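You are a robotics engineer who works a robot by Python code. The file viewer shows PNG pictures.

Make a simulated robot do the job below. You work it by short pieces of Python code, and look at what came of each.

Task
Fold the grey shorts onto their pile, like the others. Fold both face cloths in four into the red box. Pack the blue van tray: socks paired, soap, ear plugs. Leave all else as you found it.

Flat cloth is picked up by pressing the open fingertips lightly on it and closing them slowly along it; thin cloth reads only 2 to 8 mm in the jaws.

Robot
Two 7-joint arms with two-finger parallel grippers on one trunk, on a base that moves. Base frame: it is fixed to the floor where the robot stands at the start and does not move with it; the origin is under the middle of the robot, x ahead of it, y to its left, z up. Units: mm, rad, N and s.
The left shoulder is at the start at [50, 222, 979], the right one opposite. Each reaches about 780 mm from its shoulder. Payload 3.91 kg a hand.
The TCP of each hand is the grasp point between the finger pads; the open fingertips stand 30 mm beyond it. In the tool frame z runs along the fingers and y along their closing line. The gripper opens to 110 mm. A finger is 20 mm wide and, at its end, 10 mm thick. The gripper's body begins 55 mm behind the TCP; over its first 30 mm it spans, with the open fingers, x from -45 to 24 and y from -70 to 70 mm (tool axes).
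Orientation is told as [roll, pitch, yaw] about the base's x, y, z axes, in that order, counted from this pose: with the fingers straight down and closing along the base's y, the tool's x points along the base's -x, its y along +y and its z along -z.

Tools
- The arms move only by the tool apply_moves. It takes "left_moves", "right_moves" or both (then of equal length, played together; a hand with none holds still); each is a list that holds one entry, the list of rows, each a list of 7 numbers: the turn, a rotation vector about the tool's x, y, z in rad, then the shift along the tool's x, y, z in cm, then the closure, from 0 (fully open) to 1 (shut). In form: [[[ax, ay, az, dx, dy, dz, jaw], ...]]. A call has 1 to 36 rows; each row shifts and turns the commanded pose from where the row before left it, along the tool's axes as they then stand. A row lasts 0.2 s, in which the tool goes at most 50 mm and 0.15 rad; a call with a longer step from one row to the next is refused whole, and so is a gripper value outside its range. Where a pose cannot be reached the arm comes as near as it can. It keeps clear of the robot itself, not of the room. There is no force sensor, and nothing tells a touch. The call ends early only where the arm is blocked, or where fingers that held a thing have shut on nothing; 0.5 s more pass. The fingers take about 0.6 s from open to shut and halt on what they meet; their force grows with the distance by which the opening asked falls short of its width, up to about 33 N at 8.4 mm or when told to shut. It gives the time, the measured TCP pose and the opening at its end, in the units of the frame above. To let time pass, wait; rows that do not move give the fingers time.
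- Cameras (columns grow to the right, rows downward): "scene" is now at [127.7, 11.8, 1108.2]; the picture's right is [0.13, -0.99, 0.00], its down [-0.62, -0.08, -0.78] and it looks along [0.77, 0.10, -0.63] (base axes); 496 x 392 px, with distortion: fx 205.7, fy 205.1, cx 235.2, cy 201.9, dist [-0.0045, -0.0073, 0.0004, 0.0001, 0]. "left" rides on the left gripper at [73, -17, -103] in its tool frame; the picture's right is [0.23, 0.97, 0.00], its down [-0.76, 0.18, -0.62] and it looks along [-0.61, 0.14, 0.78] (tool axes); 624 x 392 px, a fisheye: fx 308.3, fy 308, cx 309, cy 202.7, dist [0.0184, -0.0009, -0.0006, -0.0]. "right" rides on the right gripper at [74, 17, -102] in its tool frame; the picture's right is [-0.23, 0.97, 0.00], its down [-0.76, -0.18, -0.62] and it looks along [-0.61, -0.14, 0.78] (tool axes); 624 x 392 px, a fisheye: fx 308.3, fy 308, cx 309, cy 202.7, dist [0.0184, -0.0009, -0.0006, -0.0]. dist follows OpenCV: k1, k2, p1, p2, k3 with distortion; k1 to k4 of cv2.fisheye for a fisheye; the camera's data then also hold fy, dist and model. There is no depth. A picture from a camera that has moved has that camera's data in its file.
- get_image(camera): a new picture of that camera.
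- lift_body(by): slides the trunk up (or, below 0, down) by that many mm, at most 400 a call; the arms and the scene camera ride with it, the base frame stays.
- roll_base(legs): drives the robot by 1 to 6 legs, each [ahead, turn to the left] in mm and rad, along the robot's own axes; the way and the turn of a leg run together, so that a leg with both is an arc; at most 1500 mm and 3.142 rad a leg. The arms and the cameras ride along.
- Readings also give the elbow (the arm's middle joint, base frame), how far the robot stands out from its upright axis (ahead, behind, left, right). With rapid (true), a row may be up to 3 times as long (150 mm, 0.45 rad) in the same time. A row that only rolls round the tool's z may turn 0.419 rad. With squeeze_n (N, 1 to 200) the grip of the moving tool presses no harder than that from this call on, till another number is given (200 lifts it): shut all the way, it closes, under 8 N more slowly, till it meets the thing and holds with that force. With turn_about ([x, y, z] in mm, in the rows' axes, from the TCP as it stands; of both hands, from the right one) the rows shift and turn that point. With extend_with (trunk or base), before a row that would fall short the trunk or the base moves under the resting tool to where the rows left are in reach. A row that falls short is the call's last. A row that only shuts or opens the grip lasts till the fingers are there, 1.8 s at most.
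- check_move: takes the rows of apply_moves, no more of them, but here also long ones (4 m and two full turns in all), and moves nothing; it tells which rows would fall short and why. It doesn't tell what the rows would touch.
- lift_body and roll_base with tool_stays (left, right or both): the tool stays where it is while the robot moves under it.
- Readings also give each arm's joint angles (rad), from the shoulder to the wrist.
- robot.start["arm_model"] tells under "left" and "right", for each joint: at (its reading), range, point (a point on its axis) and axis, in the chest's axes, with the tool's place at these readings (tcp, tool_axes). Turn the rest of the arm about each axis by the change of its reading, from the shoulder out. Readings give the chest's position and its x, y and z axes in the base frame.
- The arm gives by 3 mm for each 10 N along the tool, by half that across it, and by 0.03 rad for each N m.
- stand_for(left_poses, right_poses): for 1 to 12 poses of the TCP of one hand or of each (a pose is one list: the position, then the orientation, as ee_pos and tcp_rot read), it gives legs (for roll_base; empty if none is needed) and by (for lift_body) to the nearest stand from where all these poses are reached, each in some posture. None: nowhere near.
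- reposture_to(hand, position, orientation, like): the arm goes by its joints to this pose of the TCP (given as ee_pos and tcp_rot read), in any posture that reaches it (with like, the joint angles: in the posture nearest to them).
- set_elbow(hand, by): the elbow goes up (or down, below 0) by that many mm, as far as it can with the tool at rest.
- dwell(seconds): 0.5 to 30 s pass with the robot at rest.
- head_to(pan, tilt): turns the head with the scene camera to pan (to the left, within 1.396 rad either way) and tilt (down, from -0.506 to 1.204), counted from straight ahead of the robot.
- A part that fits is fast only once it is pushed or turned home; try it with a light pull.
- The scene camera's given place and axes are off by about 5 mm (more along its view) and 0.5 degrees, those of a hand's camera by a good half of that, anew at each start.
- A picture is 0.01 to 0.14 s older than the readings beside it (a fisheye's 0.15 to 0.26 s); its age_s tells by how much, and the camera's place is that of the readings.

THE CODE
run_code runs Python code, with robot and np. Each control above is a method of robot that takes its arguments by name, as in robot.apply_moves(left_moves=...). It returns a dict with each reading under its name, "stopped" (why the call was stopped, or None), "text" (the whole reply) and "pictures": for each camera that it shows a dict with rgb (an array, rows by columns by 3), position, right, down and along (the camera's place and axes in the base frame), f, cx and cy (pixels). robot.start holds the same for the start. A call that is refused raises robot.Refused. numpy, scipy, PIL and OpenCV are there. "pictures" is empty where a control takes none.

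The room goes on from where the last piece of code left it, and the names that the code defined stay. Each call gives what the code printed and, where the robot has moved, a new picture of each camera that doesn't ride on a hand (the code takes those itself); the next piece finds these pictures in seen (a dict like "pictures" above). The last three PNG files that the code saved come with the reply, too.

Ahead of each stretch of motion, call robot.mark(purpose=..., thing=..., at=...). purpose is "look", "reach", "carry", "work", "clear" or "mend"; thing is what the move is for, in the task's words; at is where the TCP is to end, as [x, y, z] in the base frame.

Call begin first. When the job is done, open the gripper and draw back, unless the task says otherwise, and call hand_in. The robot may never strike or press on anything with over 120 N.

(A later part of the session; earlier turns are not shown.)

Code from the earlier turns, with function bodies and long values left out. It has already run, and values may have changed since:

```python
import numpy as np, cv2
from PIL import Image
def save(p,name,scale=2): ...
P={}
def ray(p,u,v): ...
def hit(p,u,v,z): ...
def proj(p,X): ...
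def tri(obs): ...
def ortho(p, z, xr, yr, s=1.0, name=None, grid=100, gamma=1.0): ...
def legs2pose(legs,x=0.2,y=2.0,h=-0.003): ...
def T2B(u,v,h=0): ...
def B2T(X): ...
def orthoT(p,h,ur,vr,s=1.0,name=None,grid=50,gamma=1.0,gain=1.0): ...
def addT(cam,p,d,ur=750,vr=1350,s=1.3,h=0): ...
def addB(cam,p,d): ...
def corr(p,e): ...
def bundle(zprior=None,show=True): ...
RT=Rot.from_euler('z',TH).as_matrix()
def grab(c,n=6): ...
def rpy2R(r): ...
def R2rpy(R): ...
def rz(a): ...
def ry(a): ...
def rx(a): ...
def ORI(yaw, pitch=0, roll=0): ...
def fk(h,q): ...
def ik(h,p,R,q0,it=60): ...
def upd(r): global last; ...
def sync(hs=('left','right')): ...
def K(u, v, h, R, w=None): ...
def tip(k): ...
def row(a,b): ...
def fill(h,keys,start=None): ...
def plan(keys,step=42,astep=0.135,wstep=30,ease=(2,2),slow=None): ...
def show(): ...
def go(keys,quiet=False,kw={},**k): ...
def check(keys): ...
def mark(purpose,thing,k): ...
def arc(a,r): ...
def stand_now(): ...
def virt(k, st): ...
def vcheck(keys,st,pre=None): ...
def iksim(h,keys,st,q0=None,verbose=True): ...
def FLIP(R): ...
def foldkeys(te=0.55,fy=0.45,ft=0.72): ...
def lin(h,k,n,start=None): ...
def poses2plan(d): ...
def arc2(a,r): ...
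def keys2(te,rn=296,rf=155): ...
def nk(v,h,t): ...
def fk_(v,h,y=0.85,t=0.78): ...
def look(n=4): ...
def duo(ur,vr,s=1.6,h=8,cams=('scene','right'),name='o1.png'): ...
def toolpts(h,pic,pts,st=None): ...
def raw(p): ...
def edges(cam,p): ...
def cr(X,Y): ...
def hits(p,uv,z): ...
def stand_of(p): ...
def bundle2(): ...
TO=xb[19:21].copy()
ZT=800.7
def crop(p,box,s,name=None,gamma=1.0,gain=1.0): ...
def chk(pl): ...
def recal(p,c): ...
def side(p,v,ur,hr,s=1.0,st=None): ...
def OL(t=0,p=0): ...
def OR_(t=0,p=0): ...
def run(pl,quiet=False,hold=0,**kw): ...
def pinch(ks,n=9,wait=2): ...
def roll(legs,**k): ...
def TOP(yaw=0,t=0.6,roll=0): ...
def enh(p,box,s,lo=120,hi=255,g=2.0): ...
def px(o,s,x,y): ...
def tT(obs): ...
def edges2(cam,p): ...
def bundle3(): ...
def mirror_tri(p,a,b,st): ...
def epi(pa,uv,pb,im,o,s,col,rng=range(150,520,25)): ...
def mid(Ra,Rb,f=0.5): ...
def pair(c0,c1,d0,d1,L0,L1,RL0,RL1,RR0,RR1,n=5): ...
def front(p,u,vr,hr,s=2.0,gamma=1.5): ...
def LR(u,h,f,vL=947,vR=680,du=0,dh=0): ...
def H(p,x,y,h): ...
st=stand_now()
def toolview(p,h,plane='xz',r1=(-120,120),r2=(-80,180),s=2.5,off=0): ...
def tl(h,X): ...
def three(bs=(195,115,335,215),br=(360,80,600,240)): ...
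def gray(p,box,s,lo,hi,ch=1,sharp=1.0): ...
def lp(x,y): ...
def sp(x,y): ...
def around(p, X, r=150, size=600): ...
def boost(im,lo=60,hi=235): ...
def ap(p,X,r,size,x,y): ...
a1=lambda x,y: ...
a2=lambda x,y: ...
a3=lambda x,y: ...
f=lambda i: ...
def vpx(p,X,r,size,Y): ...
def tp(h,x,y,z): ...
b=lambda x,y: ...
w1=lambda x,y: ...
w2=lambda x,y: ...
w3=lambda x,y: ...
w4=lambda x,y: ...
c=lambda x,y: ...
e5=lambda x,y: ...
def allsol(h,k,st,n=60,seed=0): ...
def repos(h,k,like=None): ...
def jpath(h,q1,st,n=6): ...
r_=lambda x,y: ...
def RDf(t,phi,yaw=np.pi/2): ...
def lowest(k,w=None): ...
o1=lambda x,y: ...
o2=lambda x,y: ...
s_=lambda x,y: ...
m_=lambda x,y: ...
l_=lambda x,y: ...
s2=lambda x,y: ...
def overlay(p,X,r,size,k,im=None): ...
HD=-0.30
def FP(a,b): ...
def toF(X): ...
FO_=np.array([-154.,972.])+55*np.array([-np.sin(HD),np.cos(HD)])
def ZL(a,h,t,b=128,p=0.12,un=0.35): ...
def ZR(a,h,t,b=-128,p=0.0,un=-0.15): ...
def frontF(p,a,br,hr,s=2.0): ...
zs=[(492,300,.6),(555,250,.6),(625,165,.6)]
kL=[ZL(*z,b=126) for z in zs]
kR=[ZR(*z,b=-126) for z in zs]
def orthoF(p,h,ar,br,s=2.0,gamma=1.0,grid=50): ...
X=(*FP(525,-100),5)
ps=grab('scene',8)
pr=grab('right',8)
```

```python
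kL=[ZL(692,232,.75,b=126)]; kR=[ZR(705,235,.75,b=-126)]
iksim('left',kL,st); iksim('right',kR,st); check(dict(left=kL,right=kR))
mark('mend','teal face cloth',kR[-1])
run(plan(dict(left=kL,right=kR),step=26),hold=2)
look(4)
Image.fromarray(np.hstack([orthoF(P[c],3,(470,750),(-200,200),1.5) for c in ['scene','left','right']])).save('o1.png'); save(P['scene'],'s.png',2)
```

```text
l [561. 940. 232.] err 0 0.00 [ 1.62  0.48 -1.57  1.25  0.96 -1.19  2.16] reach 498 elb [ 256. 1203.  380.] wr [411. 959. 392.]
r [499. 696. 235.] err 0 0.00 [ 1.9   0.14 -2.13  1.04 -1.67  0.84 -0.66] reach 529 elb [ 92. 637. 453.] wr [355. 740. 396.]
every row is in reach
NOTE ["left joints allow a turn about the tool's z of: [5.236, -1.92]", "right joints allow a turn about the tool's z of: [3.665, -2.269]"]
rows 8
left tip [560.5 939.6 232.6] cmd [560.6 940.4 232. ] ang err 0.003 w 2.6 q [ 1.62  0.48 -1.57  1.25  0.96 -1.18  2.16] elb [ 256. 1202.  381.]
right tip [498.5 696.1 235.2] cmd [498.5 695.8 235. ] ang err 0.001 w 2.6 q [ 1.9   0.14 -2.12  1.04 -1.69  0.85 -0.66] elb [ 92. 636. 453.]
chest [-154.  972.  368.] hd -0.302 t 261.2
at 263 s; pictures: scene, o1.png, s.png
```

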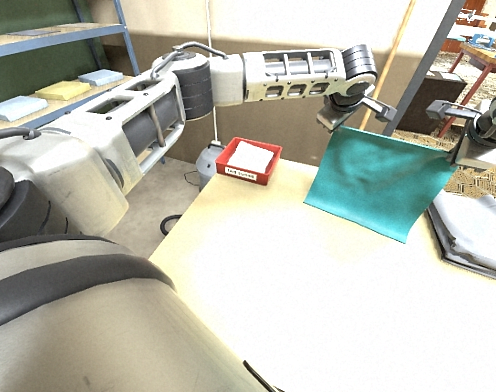

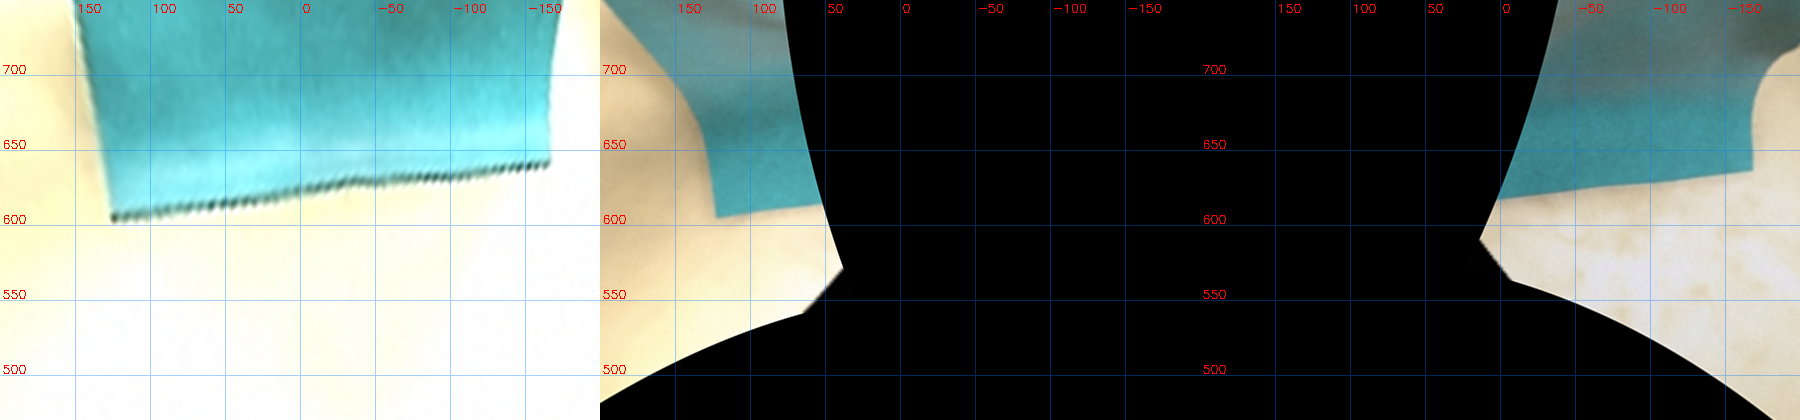

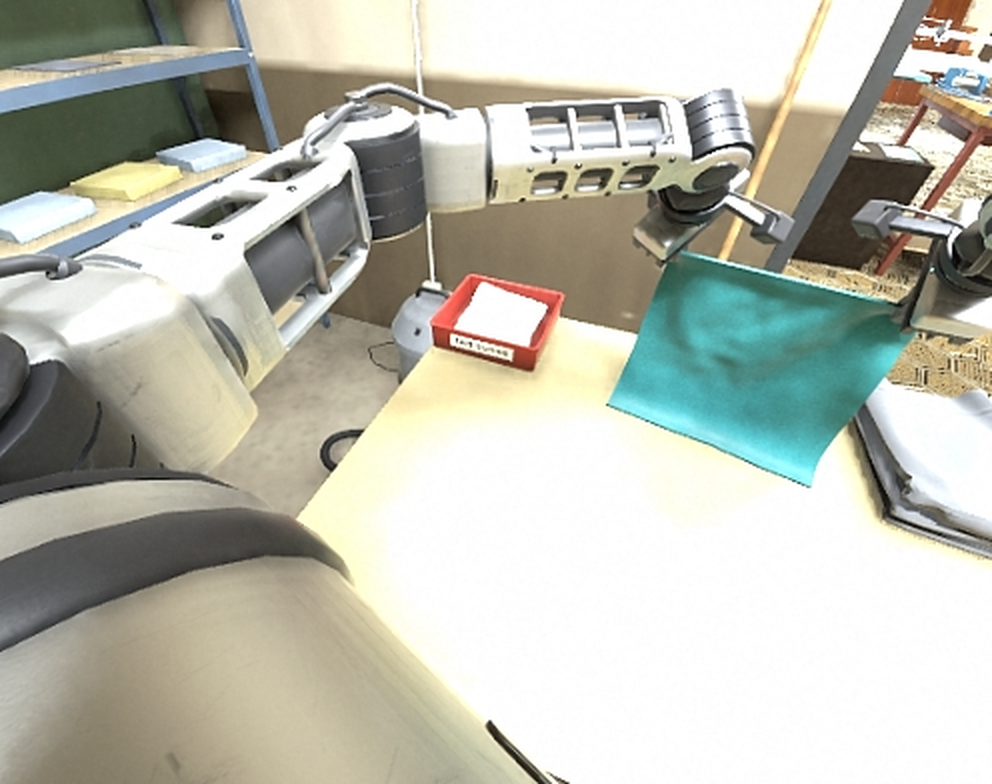

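```python
def yawk(k,d): return dict(p=T2B(*tip(k))-30*(rz(d)@k['R'])[:,2],R=rz(d)@k['R'],w=k['w'])
dl=0.11; n_=np.array([np.cos(dl),np.sin(dl)])
Lf=np.array([623.9,116.1]); Rf_=np.array([652.4,-135.2])
def ZZ(d,h,t):
    a,b=Lf+d*n_; a2,b2=Rf_+d*n_
    return yawk(ZL(a,h,t,b=b),dl),yawk(ZR(a2,h,t,b=b2),dl)
zs=[(108,160,.85),(98,125,.85),(50,72,.78),(8,24,.72)]
kL=[ZZ(*z)[0] for z in zs]; kR=[ZZ(*z)[1] for z in zs]
iksim('left',kL,st); iksim('right',kR,st); r=check(dict(left=kL,right=kR)); print(lowest(kL[-1]),lowest(kR[-1]))
if 'every row' in r['text']:
    mark('work','teal face cloth',kL[-1])
    run(plan(dict(left=kL,right=kR),step=24),hold=2)
    look(4)
    Image.fromarray(np.hstack([orthoF(P[c],5,(540,820),(-200,200),1.5) for c in ['scene','left','right']])).save('o1.png'); save(P['left'],'l.png',2); save(P['right'],'r.png',2)
```

```text
l [599. 931. 160.] err 0 0.00 [ 1.48  0.34 -1.64  1.02  0.75 -1.02  2.35] reach 531 elb [ 257. 1162.  341.] wr [433. 936. 304.]
l [589. 933. 125.] err 0 0.00 [ 1.43  0.35 -1.67  1.05  0.69 -1.    2.43] reach 527 elb [ 255. 1166.  325.] wr [423. 938. 269.]
l [542. 942.  72.] err 0 0.00 [ 1.36  0.42 -1.7   1.23  0.64 -1.06  2.54] reach 502 elb [ 251. 1188.  306.] wr [386. 945. 227.]
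l [500. 950.  24.] err 0 0.00 [ 1.28  0.46 -1.73  1.33  0.6  -1.09  2.63] reach 485 elb [ 245. 1200.  287.] wr [354. 951. 188.]
r [552. 682. 160.] err 0 0.00 [ 1.63  0.04 -2.12  0.67 -1.71  0.58 -0.88] reach 566 elb [114. 662. 375.] wr [389. 713. 305.]
r [542. 684. 125.] err 0 0.00 [ 1.6   0.05 -2.18  0.73 -1.81  0.53 -0.74] reach 561 elb [113. 658. 365.] wr [379. 715. 270.]
r [495. 693.  72.] err 0 0.00 [ 1.62  0.12 -2.28  0.99 -2.01  0.54 -0.43] reach 534 elb [105. 636. 368.] wr [343. 722. 228.]
r [453. 701.  24.] err 0 0.00 [ 1.58  0.16 -2.31  1.13 -2.16  0.56 -0.24] reach 515 elb [101. 625. 358.] wr [311. 729. 189.]
every row is in reach
[15.  46.4 69.5] [16.5 48.4 87.8]
NOTE ["left joints allow a turn about the tool's z of: [6.109, -1.571]", "right joints allow a turn about the tool's z of: [4.014, -2.967]"]
rows 15
left tip [499.8 949.2  23.4] cmd [500.5 949.6  24. ] ang err 0.006 w 2.6 q [ 1.29  0.46 -1.74  1.33  0.59 -1.09  2.64] elb [ 244. 1200.  287.]
right tip [453.  701.3  23.7] cmd [453.4 701.1  24. ] ang err 0.006 w 2.6 q [ 1.51  0.22 -2.15  1.14 -2.24  0.64 -0.32] elb [ 93. 611. 338.]
chest [-154.  972.  368.] hd -0.302 t 265.7
at 266 s; pictures: scene, o1.png, l.png, r.png
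```

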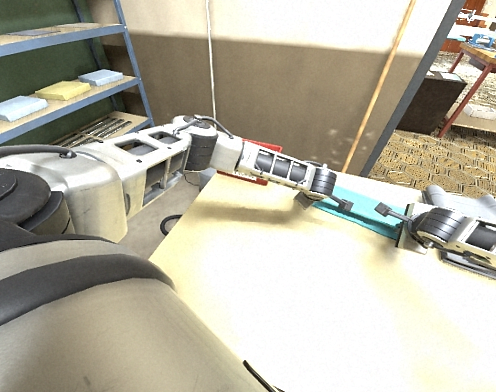

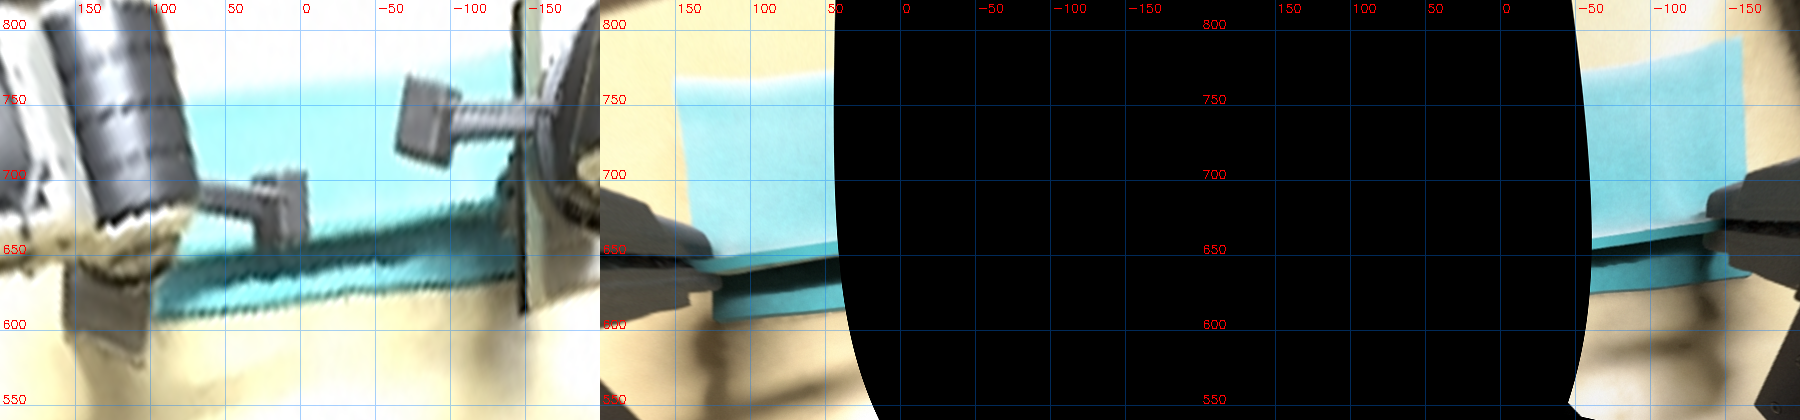

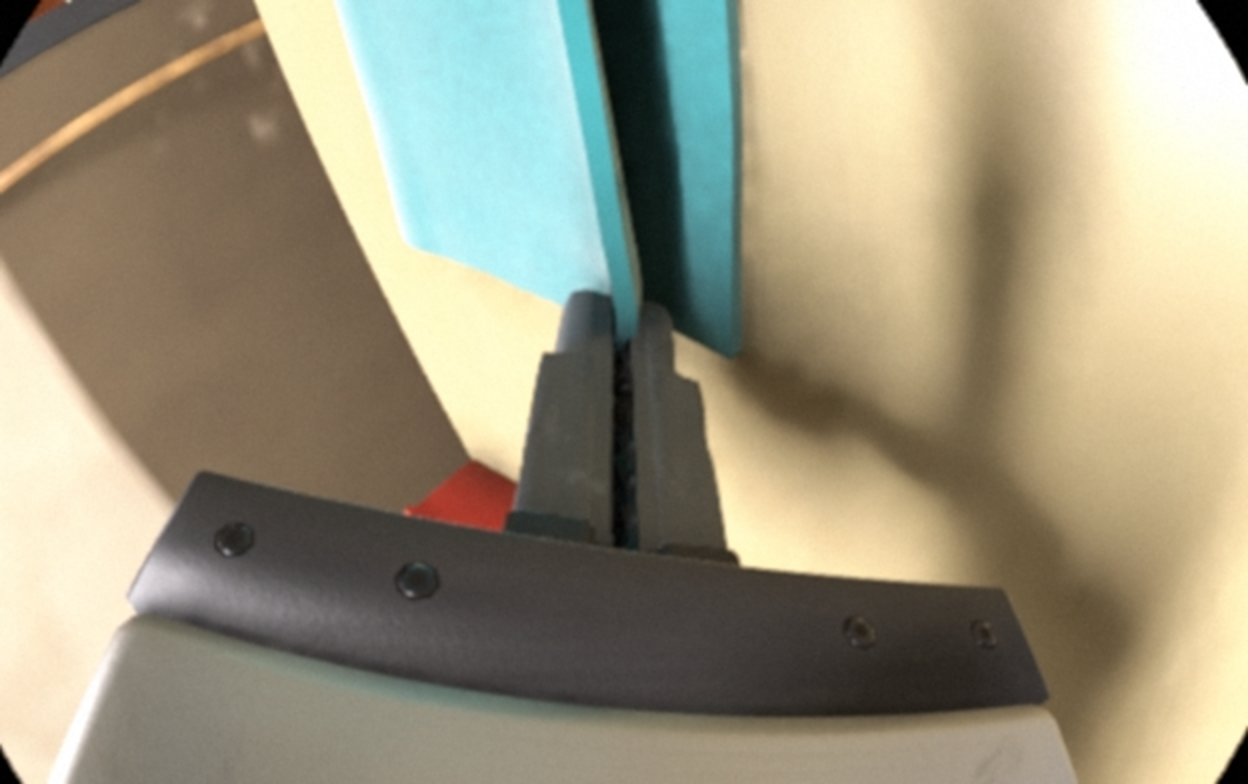

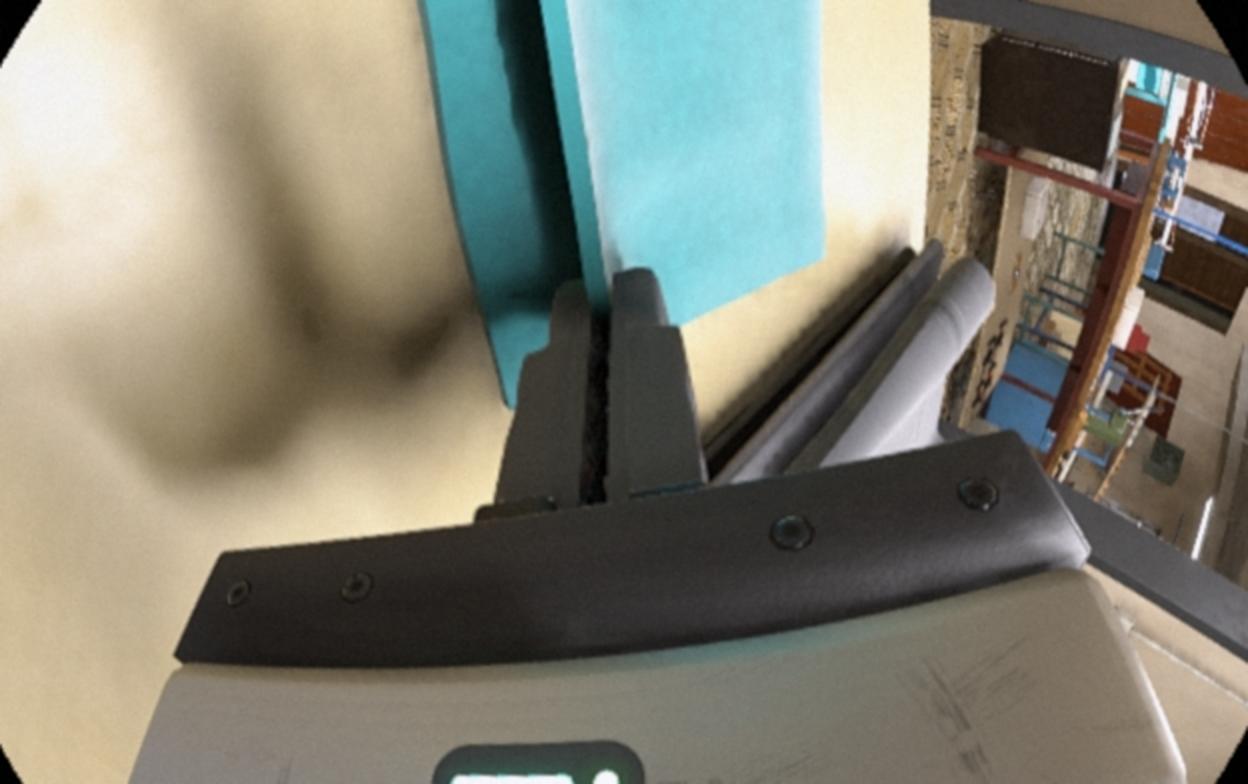

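```python
def W(k,w): k=dict(k); k['w']=w; return k
e0=ZZ(-1,21,.72); e1=ZZ(0,24,.72); e2=ZZ(-26,54,.72)
RP=ORI(-0.19,0.7)
kL=[W(e1[0],20),W(e2[0],28),K(480,880,95,mid(e2[0]['R'],RP,.55),50),K(490,812,75,RP,62)]
RRr=e2[1]['R']
kR=[W(e1[1],20),W(e2[1],28),K(385,690,105,RRr,30),K(330,660,170,RRr,30)]
kp=K(524,806,8,RP,62)
iksim('left',[e0[0]]+kL+[kp],st); iksim('right',[e0[1]]+kR,st); r=check(dict(left=[e0[0]]+kL+[kp],right=[e0[1]]+kR+[kR[-1]]))
if 'every row' in r['text']:
    run(plan(dict(left=[e0[0],kL[0]],right=[e0[1],kR[0]]),slow=[6,3]),quiet=True)
    mark('reach','teal face cloth',kp)
    run(plan(dict(left=kL[1:],right=kR[1:]),slow=[2,1,1]),hold=2)
    look(4)
    Image.fromarray(np.hstack([orthoF(P[c],6,(560,840),(-200,200),1.5) for c in ['scene','left','right']])).save('o1.png'); save(P['left'],'l.png',2)
```

```text
l [492. 951.  21.] err 0 0.00 [ 1.28  0.47 -1.74  1.37  0.58 -1.11  2.66] reach 478 elb [ 244. 1204.  286.] wr [345. 953. 185.]
l [493. 951.  24.] err 0 0.00 [ 1.29  0.47 -1.74  1.37  0.59 -1.11  2.65] reach 478 elb [ 245. 1204.  287.] wr [346. 952. 188.]
l [467. 956.  54.] err 0 0.00 [ 1.33  0.54 -1.73  1.56  0.6  -1.22  2.69] reach 444 elb [ 245. 1223.  302.] wr [321. 957. 218.]
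l [480. 880.  95.] err 0 0.00 [ 1.5   0.34 -1.83  1.39  0.79 -1.14  2.02] reach 476 elb [ 257. 1162.  342.] wr [334. 897. 259.]
l [490. 812.  75.] err 0 0.00 [ 1.49  0.1  -1.91  1.05  0.94 -0.98  1.41] reach 527 elb [ 246. 1091.  338.] wr [351. 839. 243.]
l [524. 806.   8.] err 0 0.00 [ 1.3  -0.09 -1.91  0.54  1.   -0.77  1.18] reach 575 elb [ 215. 1041.  283.] wr [385. 833. 176.]
r [445. 703.  21.] err 0 0.00 [ 1.51  0.24 -2.15  1.19 -2.27  0.65 -0.29] reach 508 elb [ 90. 607. 339.] wr [302. 730. 187.]
r [446. 703.  24.] err 0 0.00 [ 1.52  0.24 -2.15  1.19 -2.26  0.66 -0.3 ] reach 508 elb [ 91. 607. 341.] wr [303. 730. 189.]
r [420. 707.  54.] err 0 0.00 [ 1.61  0.32 -2.15  1.4  -2.3   0.75 -0.22] reach 474 elb [ 80. 585. 367.] wr [278. 735. 219.]
r [385. 690. 105.] err 0 0.00 [ 1.75  0.47 -2.15  1.65 -2.28  0.82 -0.22] reach 427 elb [ 50. 550. 406.] wr [243. 717. 270.]
r [330. 660. 170.] err 0 0.00 [ 1.95  0.69 -2.16  1.93 -2.19  0.9  -0.29] reach 366 elb [ -9. 508. 447.] wr [188. 687. 335.]
every row is in reach
NOTE ["left joints allow a turn about the tool's z of: [6.109, -1.571]", "right joints allow a turn about the tool's z of: [4.014, -2.967]"]
NOTE ["left joints allow a turn about the tool's z of: [4.538, -2.443]", "right joints allow a turn about the tool's z of: [4.363, -2.967]"]
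rows 15
left tip [489.5 811.4  75.2] cmd [490. 812.  75.] ang err 0.004 w 61.1 q [ 1.48  0.1  -1.89  1.05  0.93 -0.99  1.39] elb [ 246. 1092.  334.]
right tip [329.7 660.4 169.9] cmd [330. 660. 170.] ang err 0.005 w 27.8 q [ 1.94  0.7  -2.14  1.94 -2.2   0.91 -0.29] elb [-10. 506. 442.]
chest [-154.  972.  367.] hd -0.302 t 270.9
at 271 s; pictures: scene, o1.png, l.png
```

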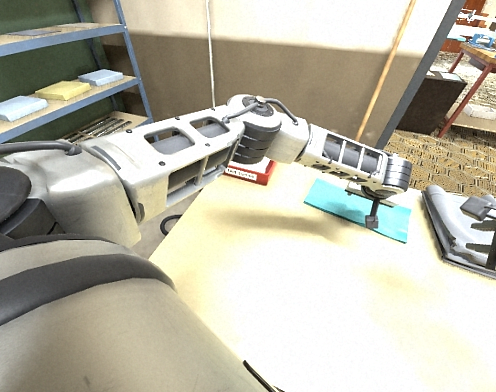

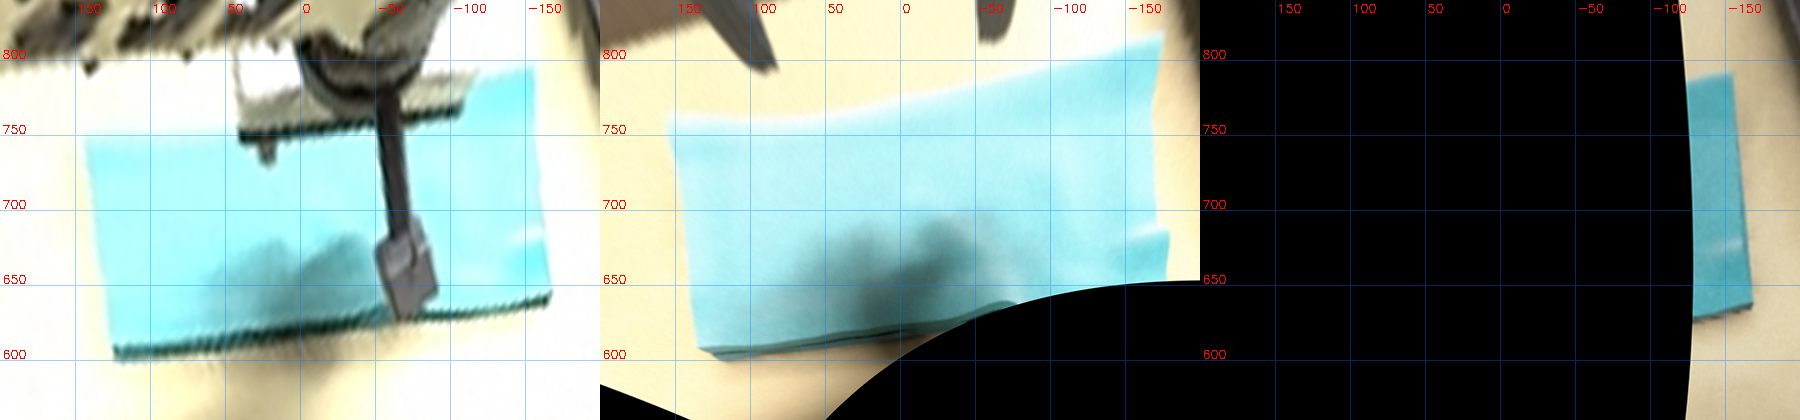

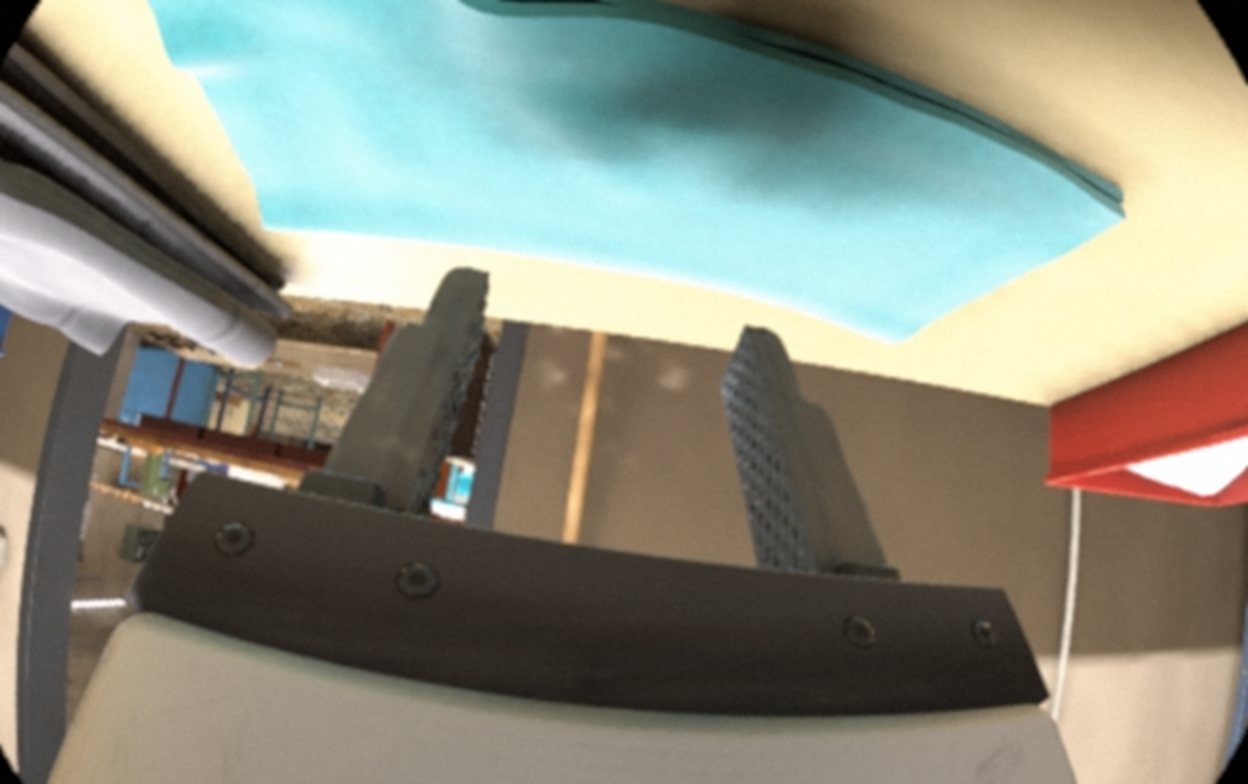

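```python
print(FP(695,-14))
kp=K(522,806,9.5,RP,60)
mark('reach','teal face cloth',kp)
run(plan(dict(left=[K(516,807,26,RP,60),kp]),slow=[1,3]),hold=2)
```

```text
[522.07518842 805.78225242]
NOTE ["left joints allow a turn about the tool's z of: [4.189, -1.92]"]
rows 7
left tip [521.  804.8  14.8] cmd [522.  806.    9.5] ang err 0.005 w 58.2 q [ 1.31 -0.08 -1.9   0.58  0.97 -0.79  1.2 ] elb [ 217. 1044.  287.]
right tip [329.1 660.8 170.3] cmd [330. 660. 170.] ang err 0.006 w 27.8 q [ 1.94  0.7  -2.14  1.94 -2.2   0.91 -0.29] elb [ -9. 506. 443.]
chest [-155.  972.  368.] hd -0.302 t 272.4
at 272 s; pictures: scene
```

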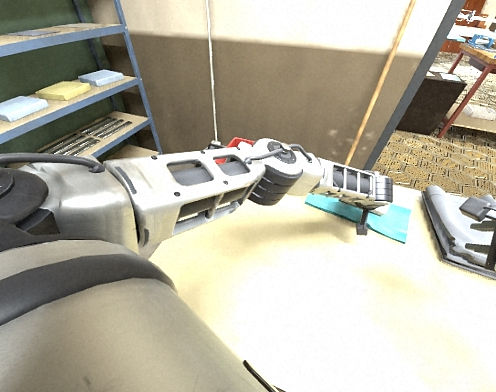

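```python
mark('work','teal face cloth',kp)
pinch(dict(left=K(522,806,11.8,RP,0)),n=9)
look(4)
save(P['left'],'l.png',2)
Image.fromarray(np.hstack([orthoF(P[c],6,(560,840),(-200,200),1.5) for c in ['scene','left']])).save('o1.png')
```

```text
NOTE ["left joints allow a turn about the tool's z of: [4.189, -1.92]"]
rows 11
left tip [521.9 805.1  15.5] cmd [522.  806.   11.8] ang err 0.006 w 8.3 q [ 1.31 -0.08 -1.89  0.58  0.97 -0.79  1.21] elb [ 217. 1044.  287.]
right tip [329.4 660.5 170.2] cmd [330. 660. 170.] ang err 0.005 w 27.8 q [ 1.94  0.7  -2.14  1.94 -2.2   0.91 -0.29] elb [-10. 506. 443.]
chest [-155.  972.  368.] hd -0.302 t 276.3
at 276 s; pictures: scene, l.png, o1.png
```

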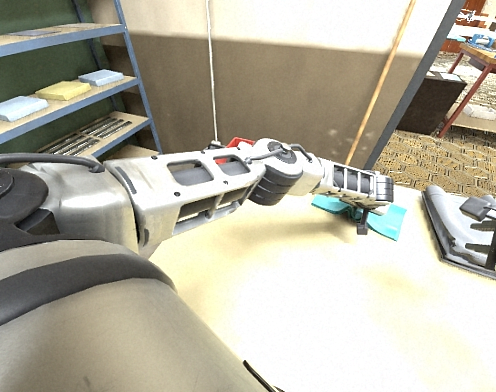

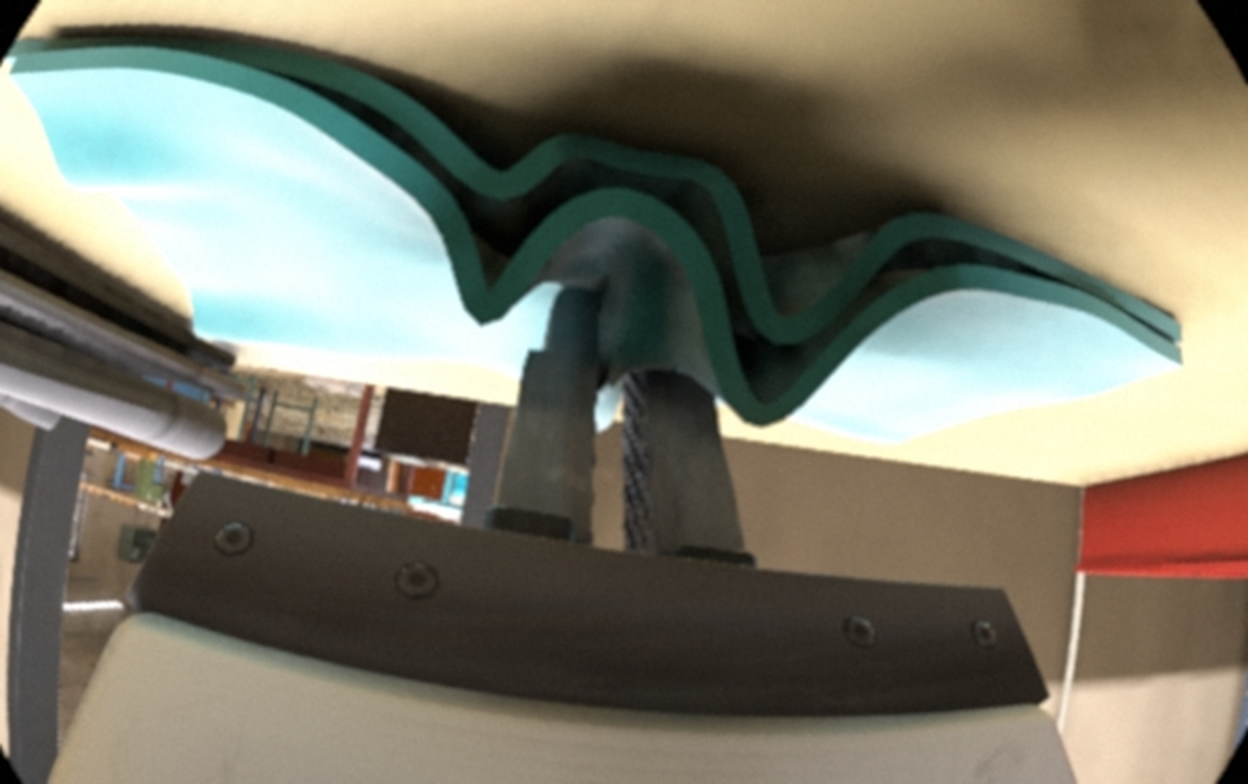

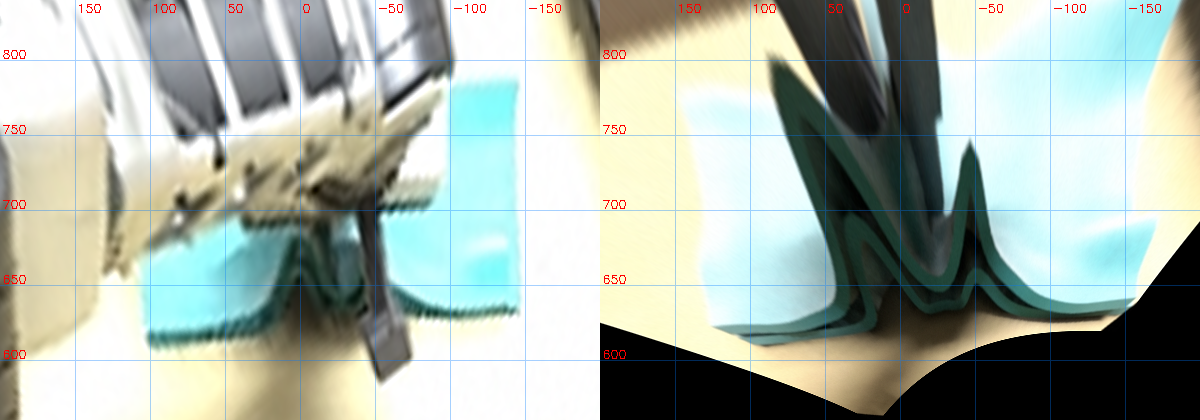

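```python
RB=ORI(0,0.68)
kL=[K(522,815,110,RP,0),K(555,900,175,mid(RP,RB,.5),0),K(590,1000,165,RB,0)]
k2=[K(596,1110,125,RB,0),K(596,1245,70,RB,0),K(596,1240,58,RB,0)]
iksim('left',kL+k2,st); r=check(dict(left=kL+k2))
mark('carry','teal face cloth',k2[-1])
run(plan(dict(left=kL),step=30),hold=3)
look(3)
save(P['left'],'l.png',2); save(P['scene'],'s.png',2)
```

```text
l [522. 815. 110.] err 0 0.00 [ 1.52  0.08 -1.85  0.92  1.03 -0.98  1.23] reach 542 elb [ 245. 1086.  347.] wr [383. 842. 278.]
l [555. 900. 175.] err 0 0.00 [ 1.65  0.31 -1.81  1.08  1.11 -1.07  1.17] reach 523 elb [ 257. 1151.  385.] wr [416. 913. 345.]
l [ 590. 1000.  165.] err 0 0.00 [ 1.64  0.49 -1.82  1.09  1.12 -1.02  1.1 ] reach 521 elb [ 255. 1207.  381.] wr [ 452. 1000.  336.]
l [ 596. 1110.  125.] err 0 0.00 [ 1.59  0.75 -1.85  1.2   1.1  -0.87  1.01] reach 507 elb [ 236. 1281.  365.] wr [ 458. 1110.  296.]
l [ 596. 1245.   70.] err 0 0.00 [ 1.47  0.97 -1.87  1.11  1.23 -0.62  0.73] reach 519 elb [ 204. 1338.  343.] wr [ 458. 1245.  241.]
l [ 596. 1240.   58.] err 0 0.00 [ 1.45  0.95 -1.88  1.09  1.22 -0.6   0.75] reach 522 elb [ 207. 1333.  338.] wr [ 458. 1240.  229.]
every row is in reach
NOTE ["left joints allow a turn about the tool's z of: [4.189, -2.094]"]
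rows 16
left tip [589.5 999.2 165.2] cmd [ 590. 1000.  165.] ang err 0.004 w 8.0 q [ 1.65  0.48 -1.84  1.09  1.14 -1.01  1.11] elb [ 255. 1206.  383.]
right tip [329.9 660.4 169.9] cmd [330. 660. 170.] ang err 0.005 w 27.8 q [ 1.96  0.7  -2.16  1.94 -2.2   0.9  -0.28] elb [ -9. 508. 446.]
chest [-154.  972.  367.] hd -0.302 t 279.6
at 281 s; pictures: scene, l.png, s.png
```

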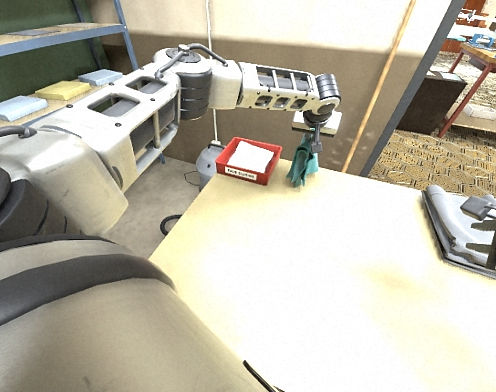

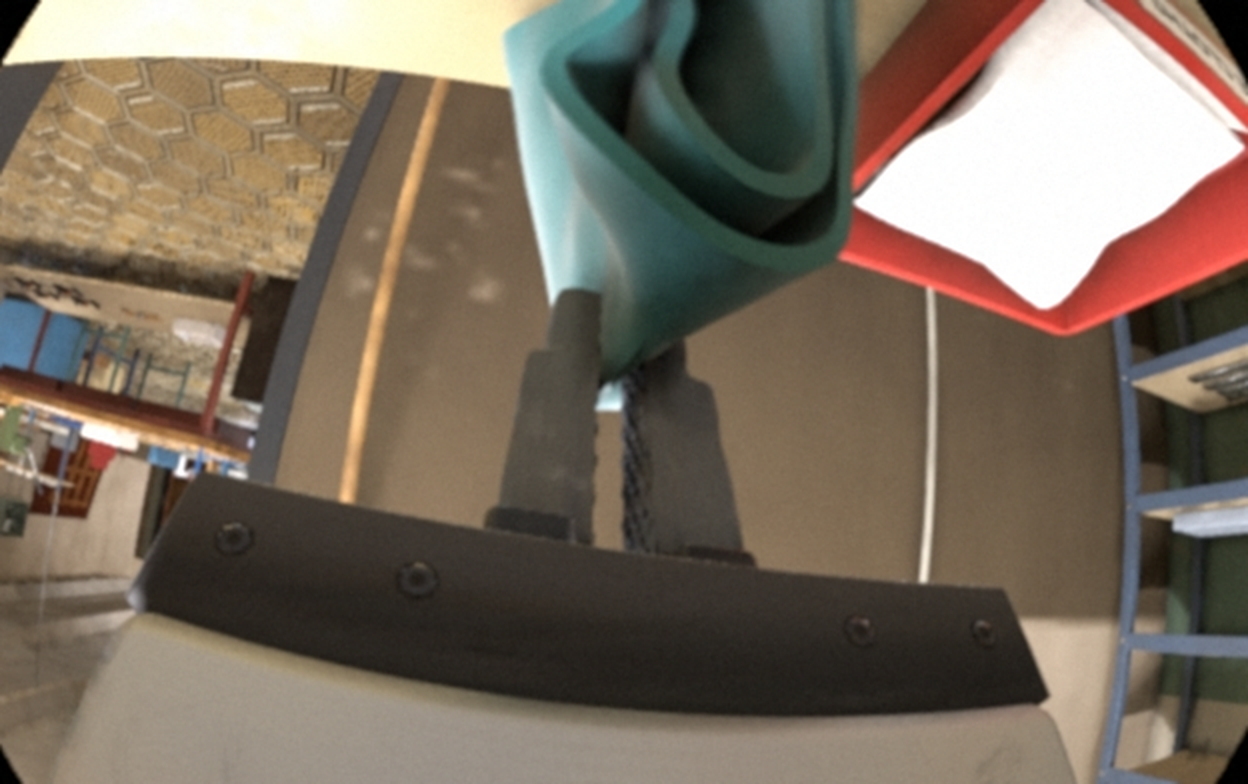

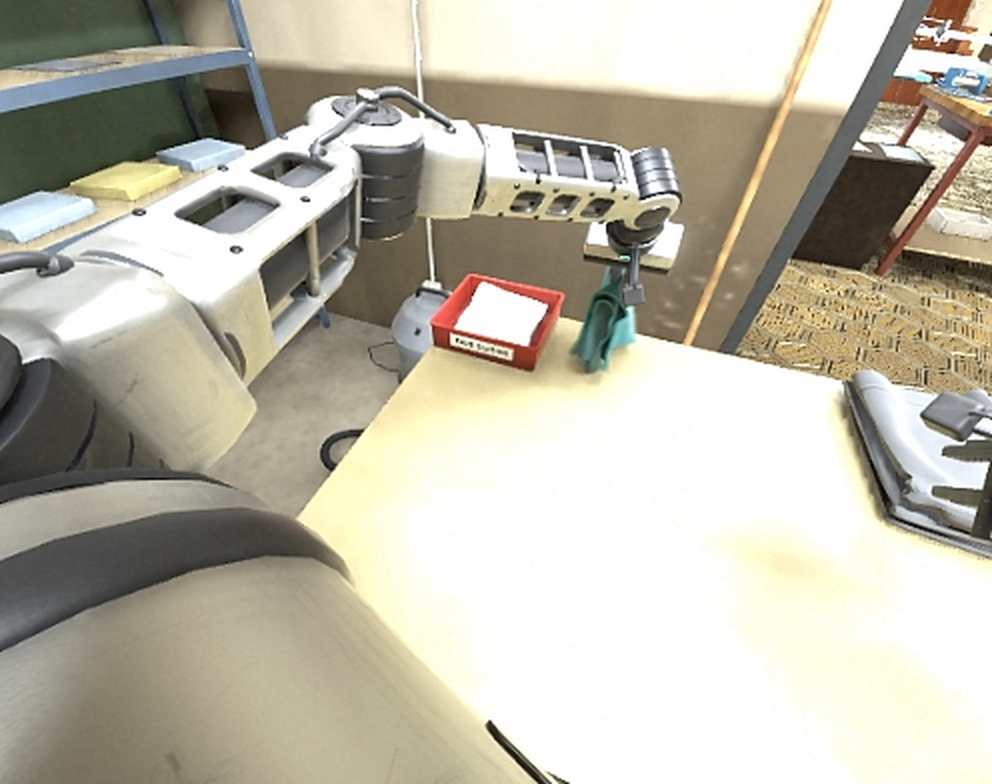

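```python
kL=[K(600,1085,140,RB,0),K(600,1170,108,RB,0),K(600,1243,80,RB,0)]
print(lowest(K(600,1243,58,RB,30)))
run(plan(dict(left=kL),step=26),hold=2)
look(4)
save(P['left'],'l.png',2)
Image.fromarray(enh(P['scene'],(200,110,300,200),8,0,255,1.3)).save('a.png')
```

```text
[ 51.7 109.  100.9]
NOTE ["left joints allow a turn about the tool's z of: [3.665, -2.443]"]
rows 14
left tip [ 599.4 1242.    79.1] cmd [ 600. 1243.   80.] ang err 0.005 w 8.0 q [ 1.49  0.96 -1.88  1.09  1.26 -0.64  0.7 ] elb [ 205. 1335.  346.]
right tip [329.9 660.3 170. ] cmd [330. 660. 170.] ang err 0.005 w 27.8 q [ 1.96  0.7  -2.16  1.94 -2.2   0.9  -0.28] elb [ -9. 508. 446.]
chest [-154.  972.  367.] hd -0.302 t 284.1
at 284 s; pictures: scene, l.png, a.png
```

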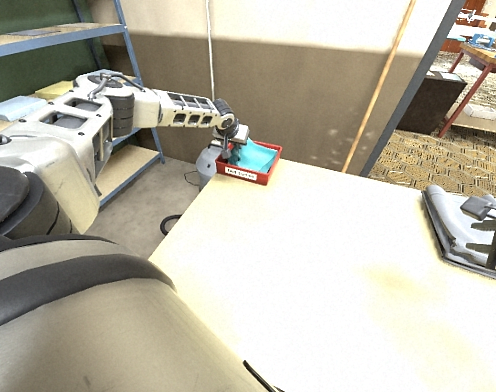

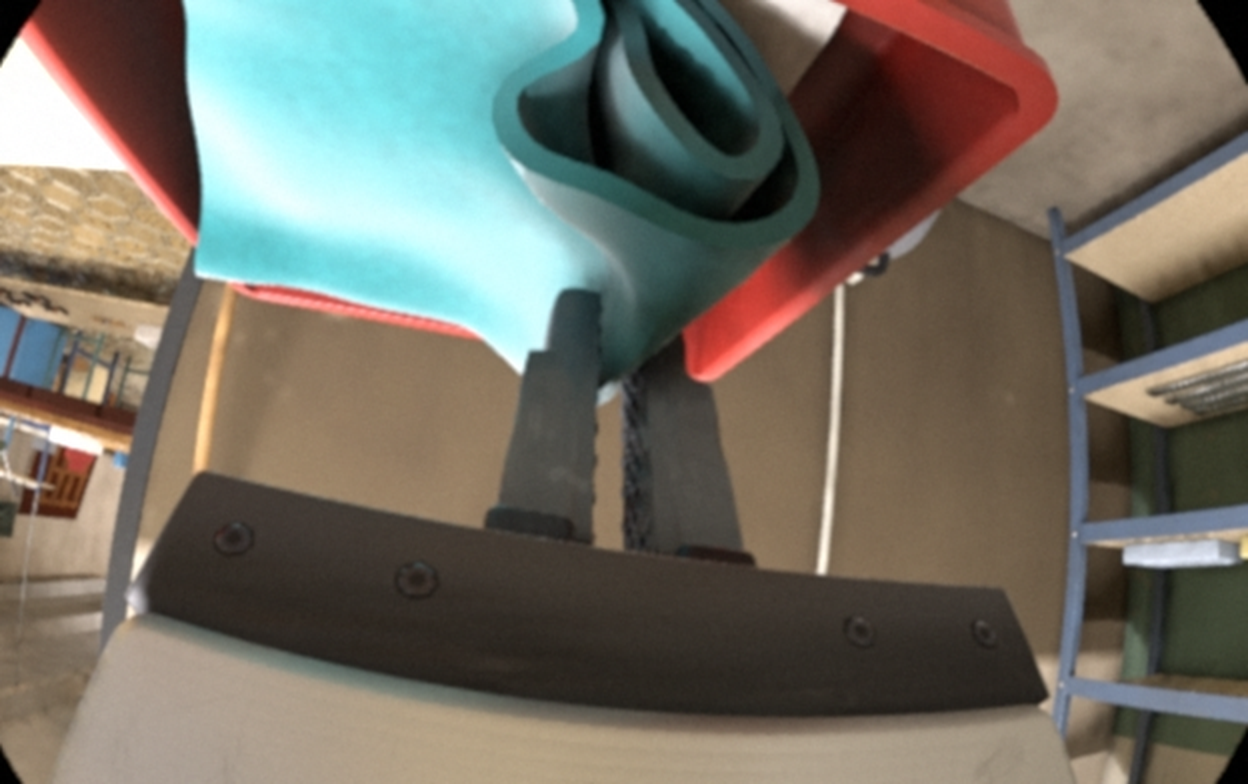

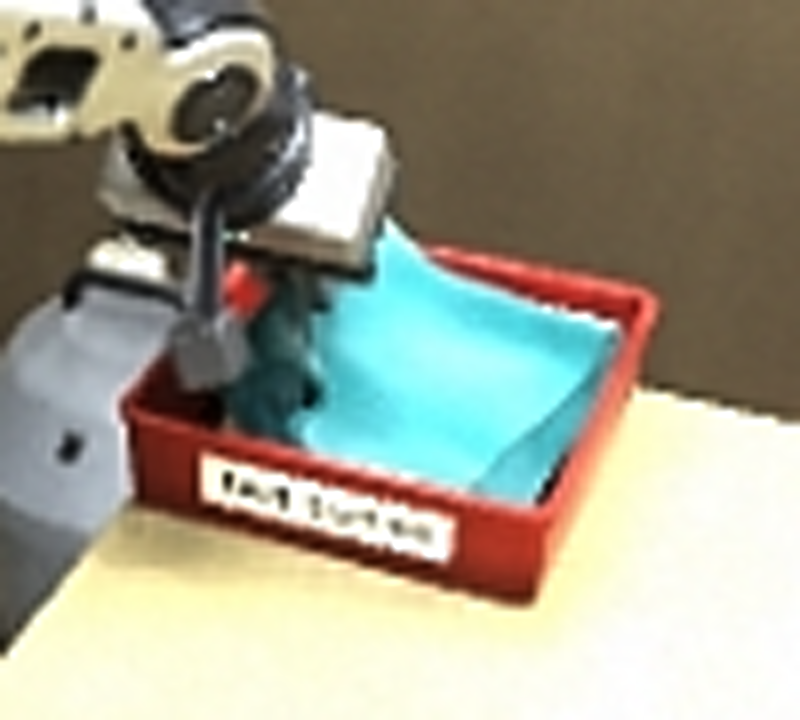

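```python
kd=K(604,1249,63,RB,0)
run(plan(dict(left=[kd]),step=12),quiet=True)
kL=[K(603,1249,65,RB,34),K(575,1245,105,RB,40),K(520,1215,190,ORI(0,0.3),40)]
iksim('left',kL,st)
mark('clear','teal face cloth',kL[-1])
run(plan(dict(left=kL),slow=[3,1.5,1]),hold=2)
look(4)
save(P['left'],'l.png',2)
Image.fromarray(enh(P['scene'],(200,110,300,200),8,0,255,1.3)).save('a.png')
```

```text
NOTE ["left joints allow a turn about the tool's z of: [3.665, -2.443]"]
l [ 603. 1249.   65.] err 0 0.00 [ 1.45  0.94 -1.87  1.04  1.28 -0.6   0.67] reach 528 elb [ 208. 1332.  339.] wr [ 465. 1249.  236.]
l [ 575. 1245.  105.] err 0 0.00 [ 1.57  1.07 -1.88  1.29  1.17 -0.71  0.79] reach 492 elb [ 187. 1362.  361.] wr [ 437. 1245.  276.]
l [ 520. 1215.  190.] err 0 0.00 [ 1.8   0.99 -1.83  1.25  1.55 -1.3   0.56] reach 499 elb [ 197. 1346.  403.] wr [ 455. 1215.  400.]
NOTE ["left joints allow a turn about the tool's z of: [3.491, -2.443]"]
rows 12
left tip [ 520.  1214.2  189.6] cmd [ 520. 1215.  190.] ang err 0.002 w 39.7 q [ 1.79  0.99 -1.81  1.25  1.54 -1.3   0.56] elb [ 197. 1345.  400.]
right tip [329.8 660.4 169.9] cmd [330. 660. 170.] ang err 0.005 w 27.8 q [ 1.96  0.7  -2.16  1.94 -2.2   0.9  -0.28] elb [ -9. 508. 446.]
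chest [-154.  972.  367.] hd -0.302 t 288.3
at 288 s; pictures: scene, l.png, a.png
```

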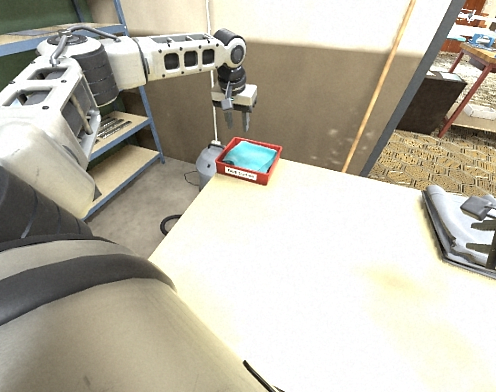

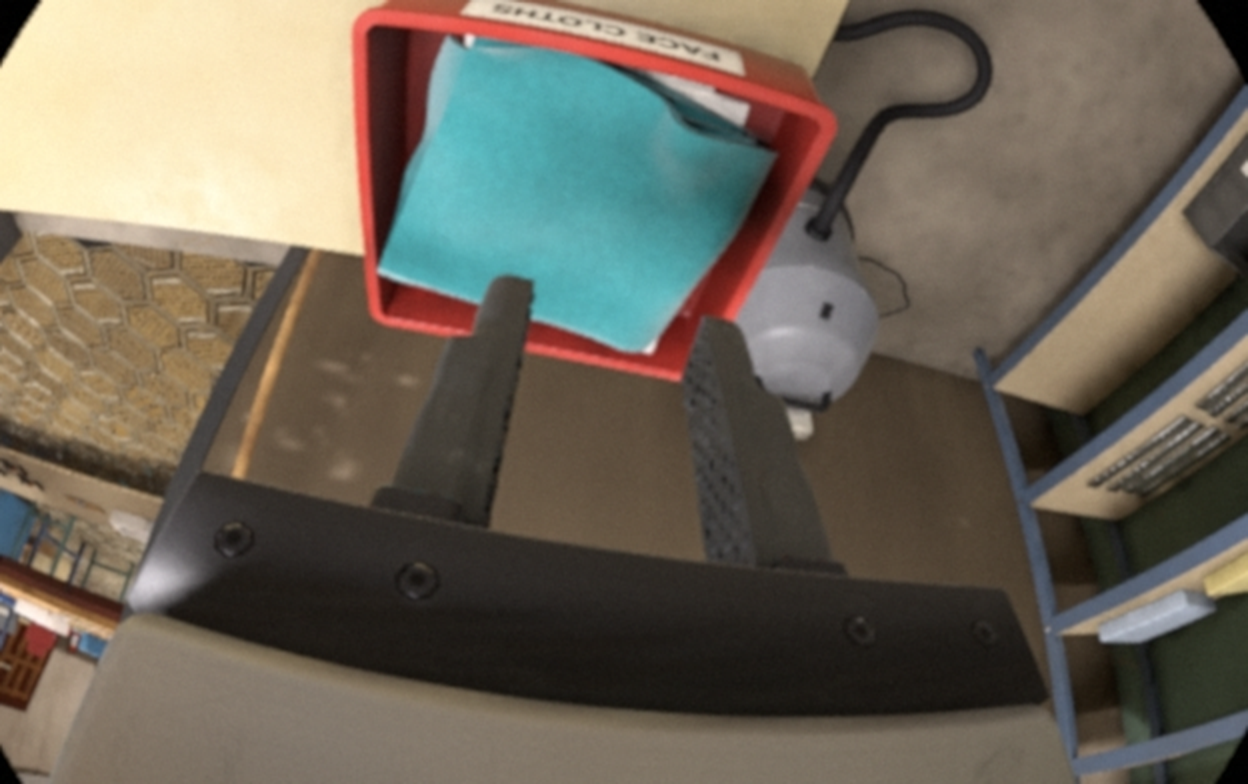

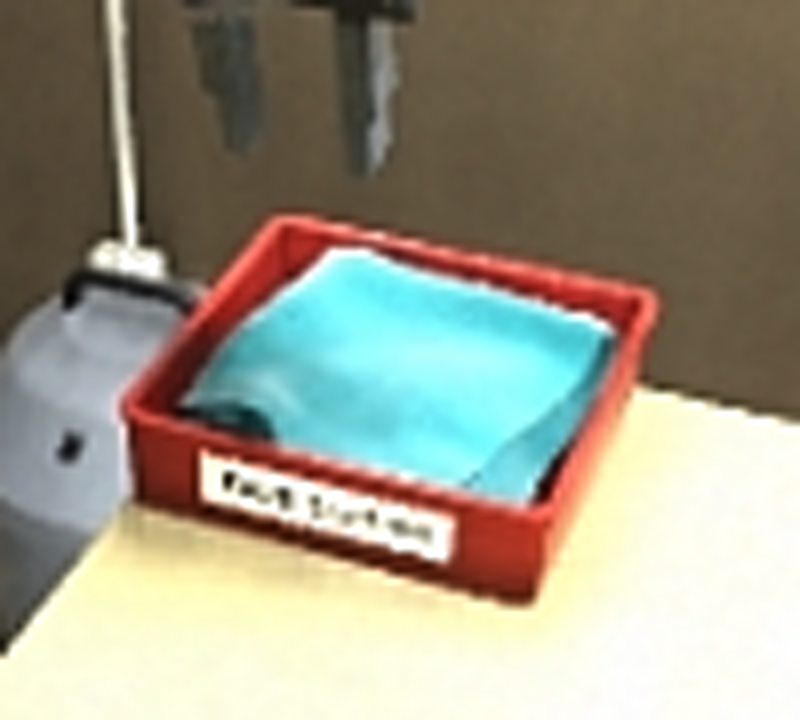

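```python
pl_=grab('left',10); ps=grab('scene',10)
i1=orthoT(pl_,38,(485,715),(1085,1310),3.5,gamma=.8); i2=(255*np.clip(around(pl_,(540,1240,40),60,805)/200.,0,1)**.6).astype(np.uint8)
Image.fromarray(np.hstack([i1,i2])).save('o1.png')
tT([(pl_,(775/2,153/2)),(ps,px((200,110),8,180,408))]); tT([(pl_,(380/2,272/2)),(ps,px((200,110),8,615,328))]); tT([(pl_,(690/2,128/2)),(ps,px((200,110),8,245,400))])
```

```text
[ 540.8 1286.    37.2] [array([0.8, 0. ]), array([ 0.2, -0. ])]
[ 639.9 1106.6   68.8] [array([ 0.7, -0.9]), array([ 0.2, -0.3])]
[ 524.2 1241.7   64.7] [array([ 4.5, -0.9]), array([ 1.1, -0.1])]
at 288 s; pictures: o1.png
```

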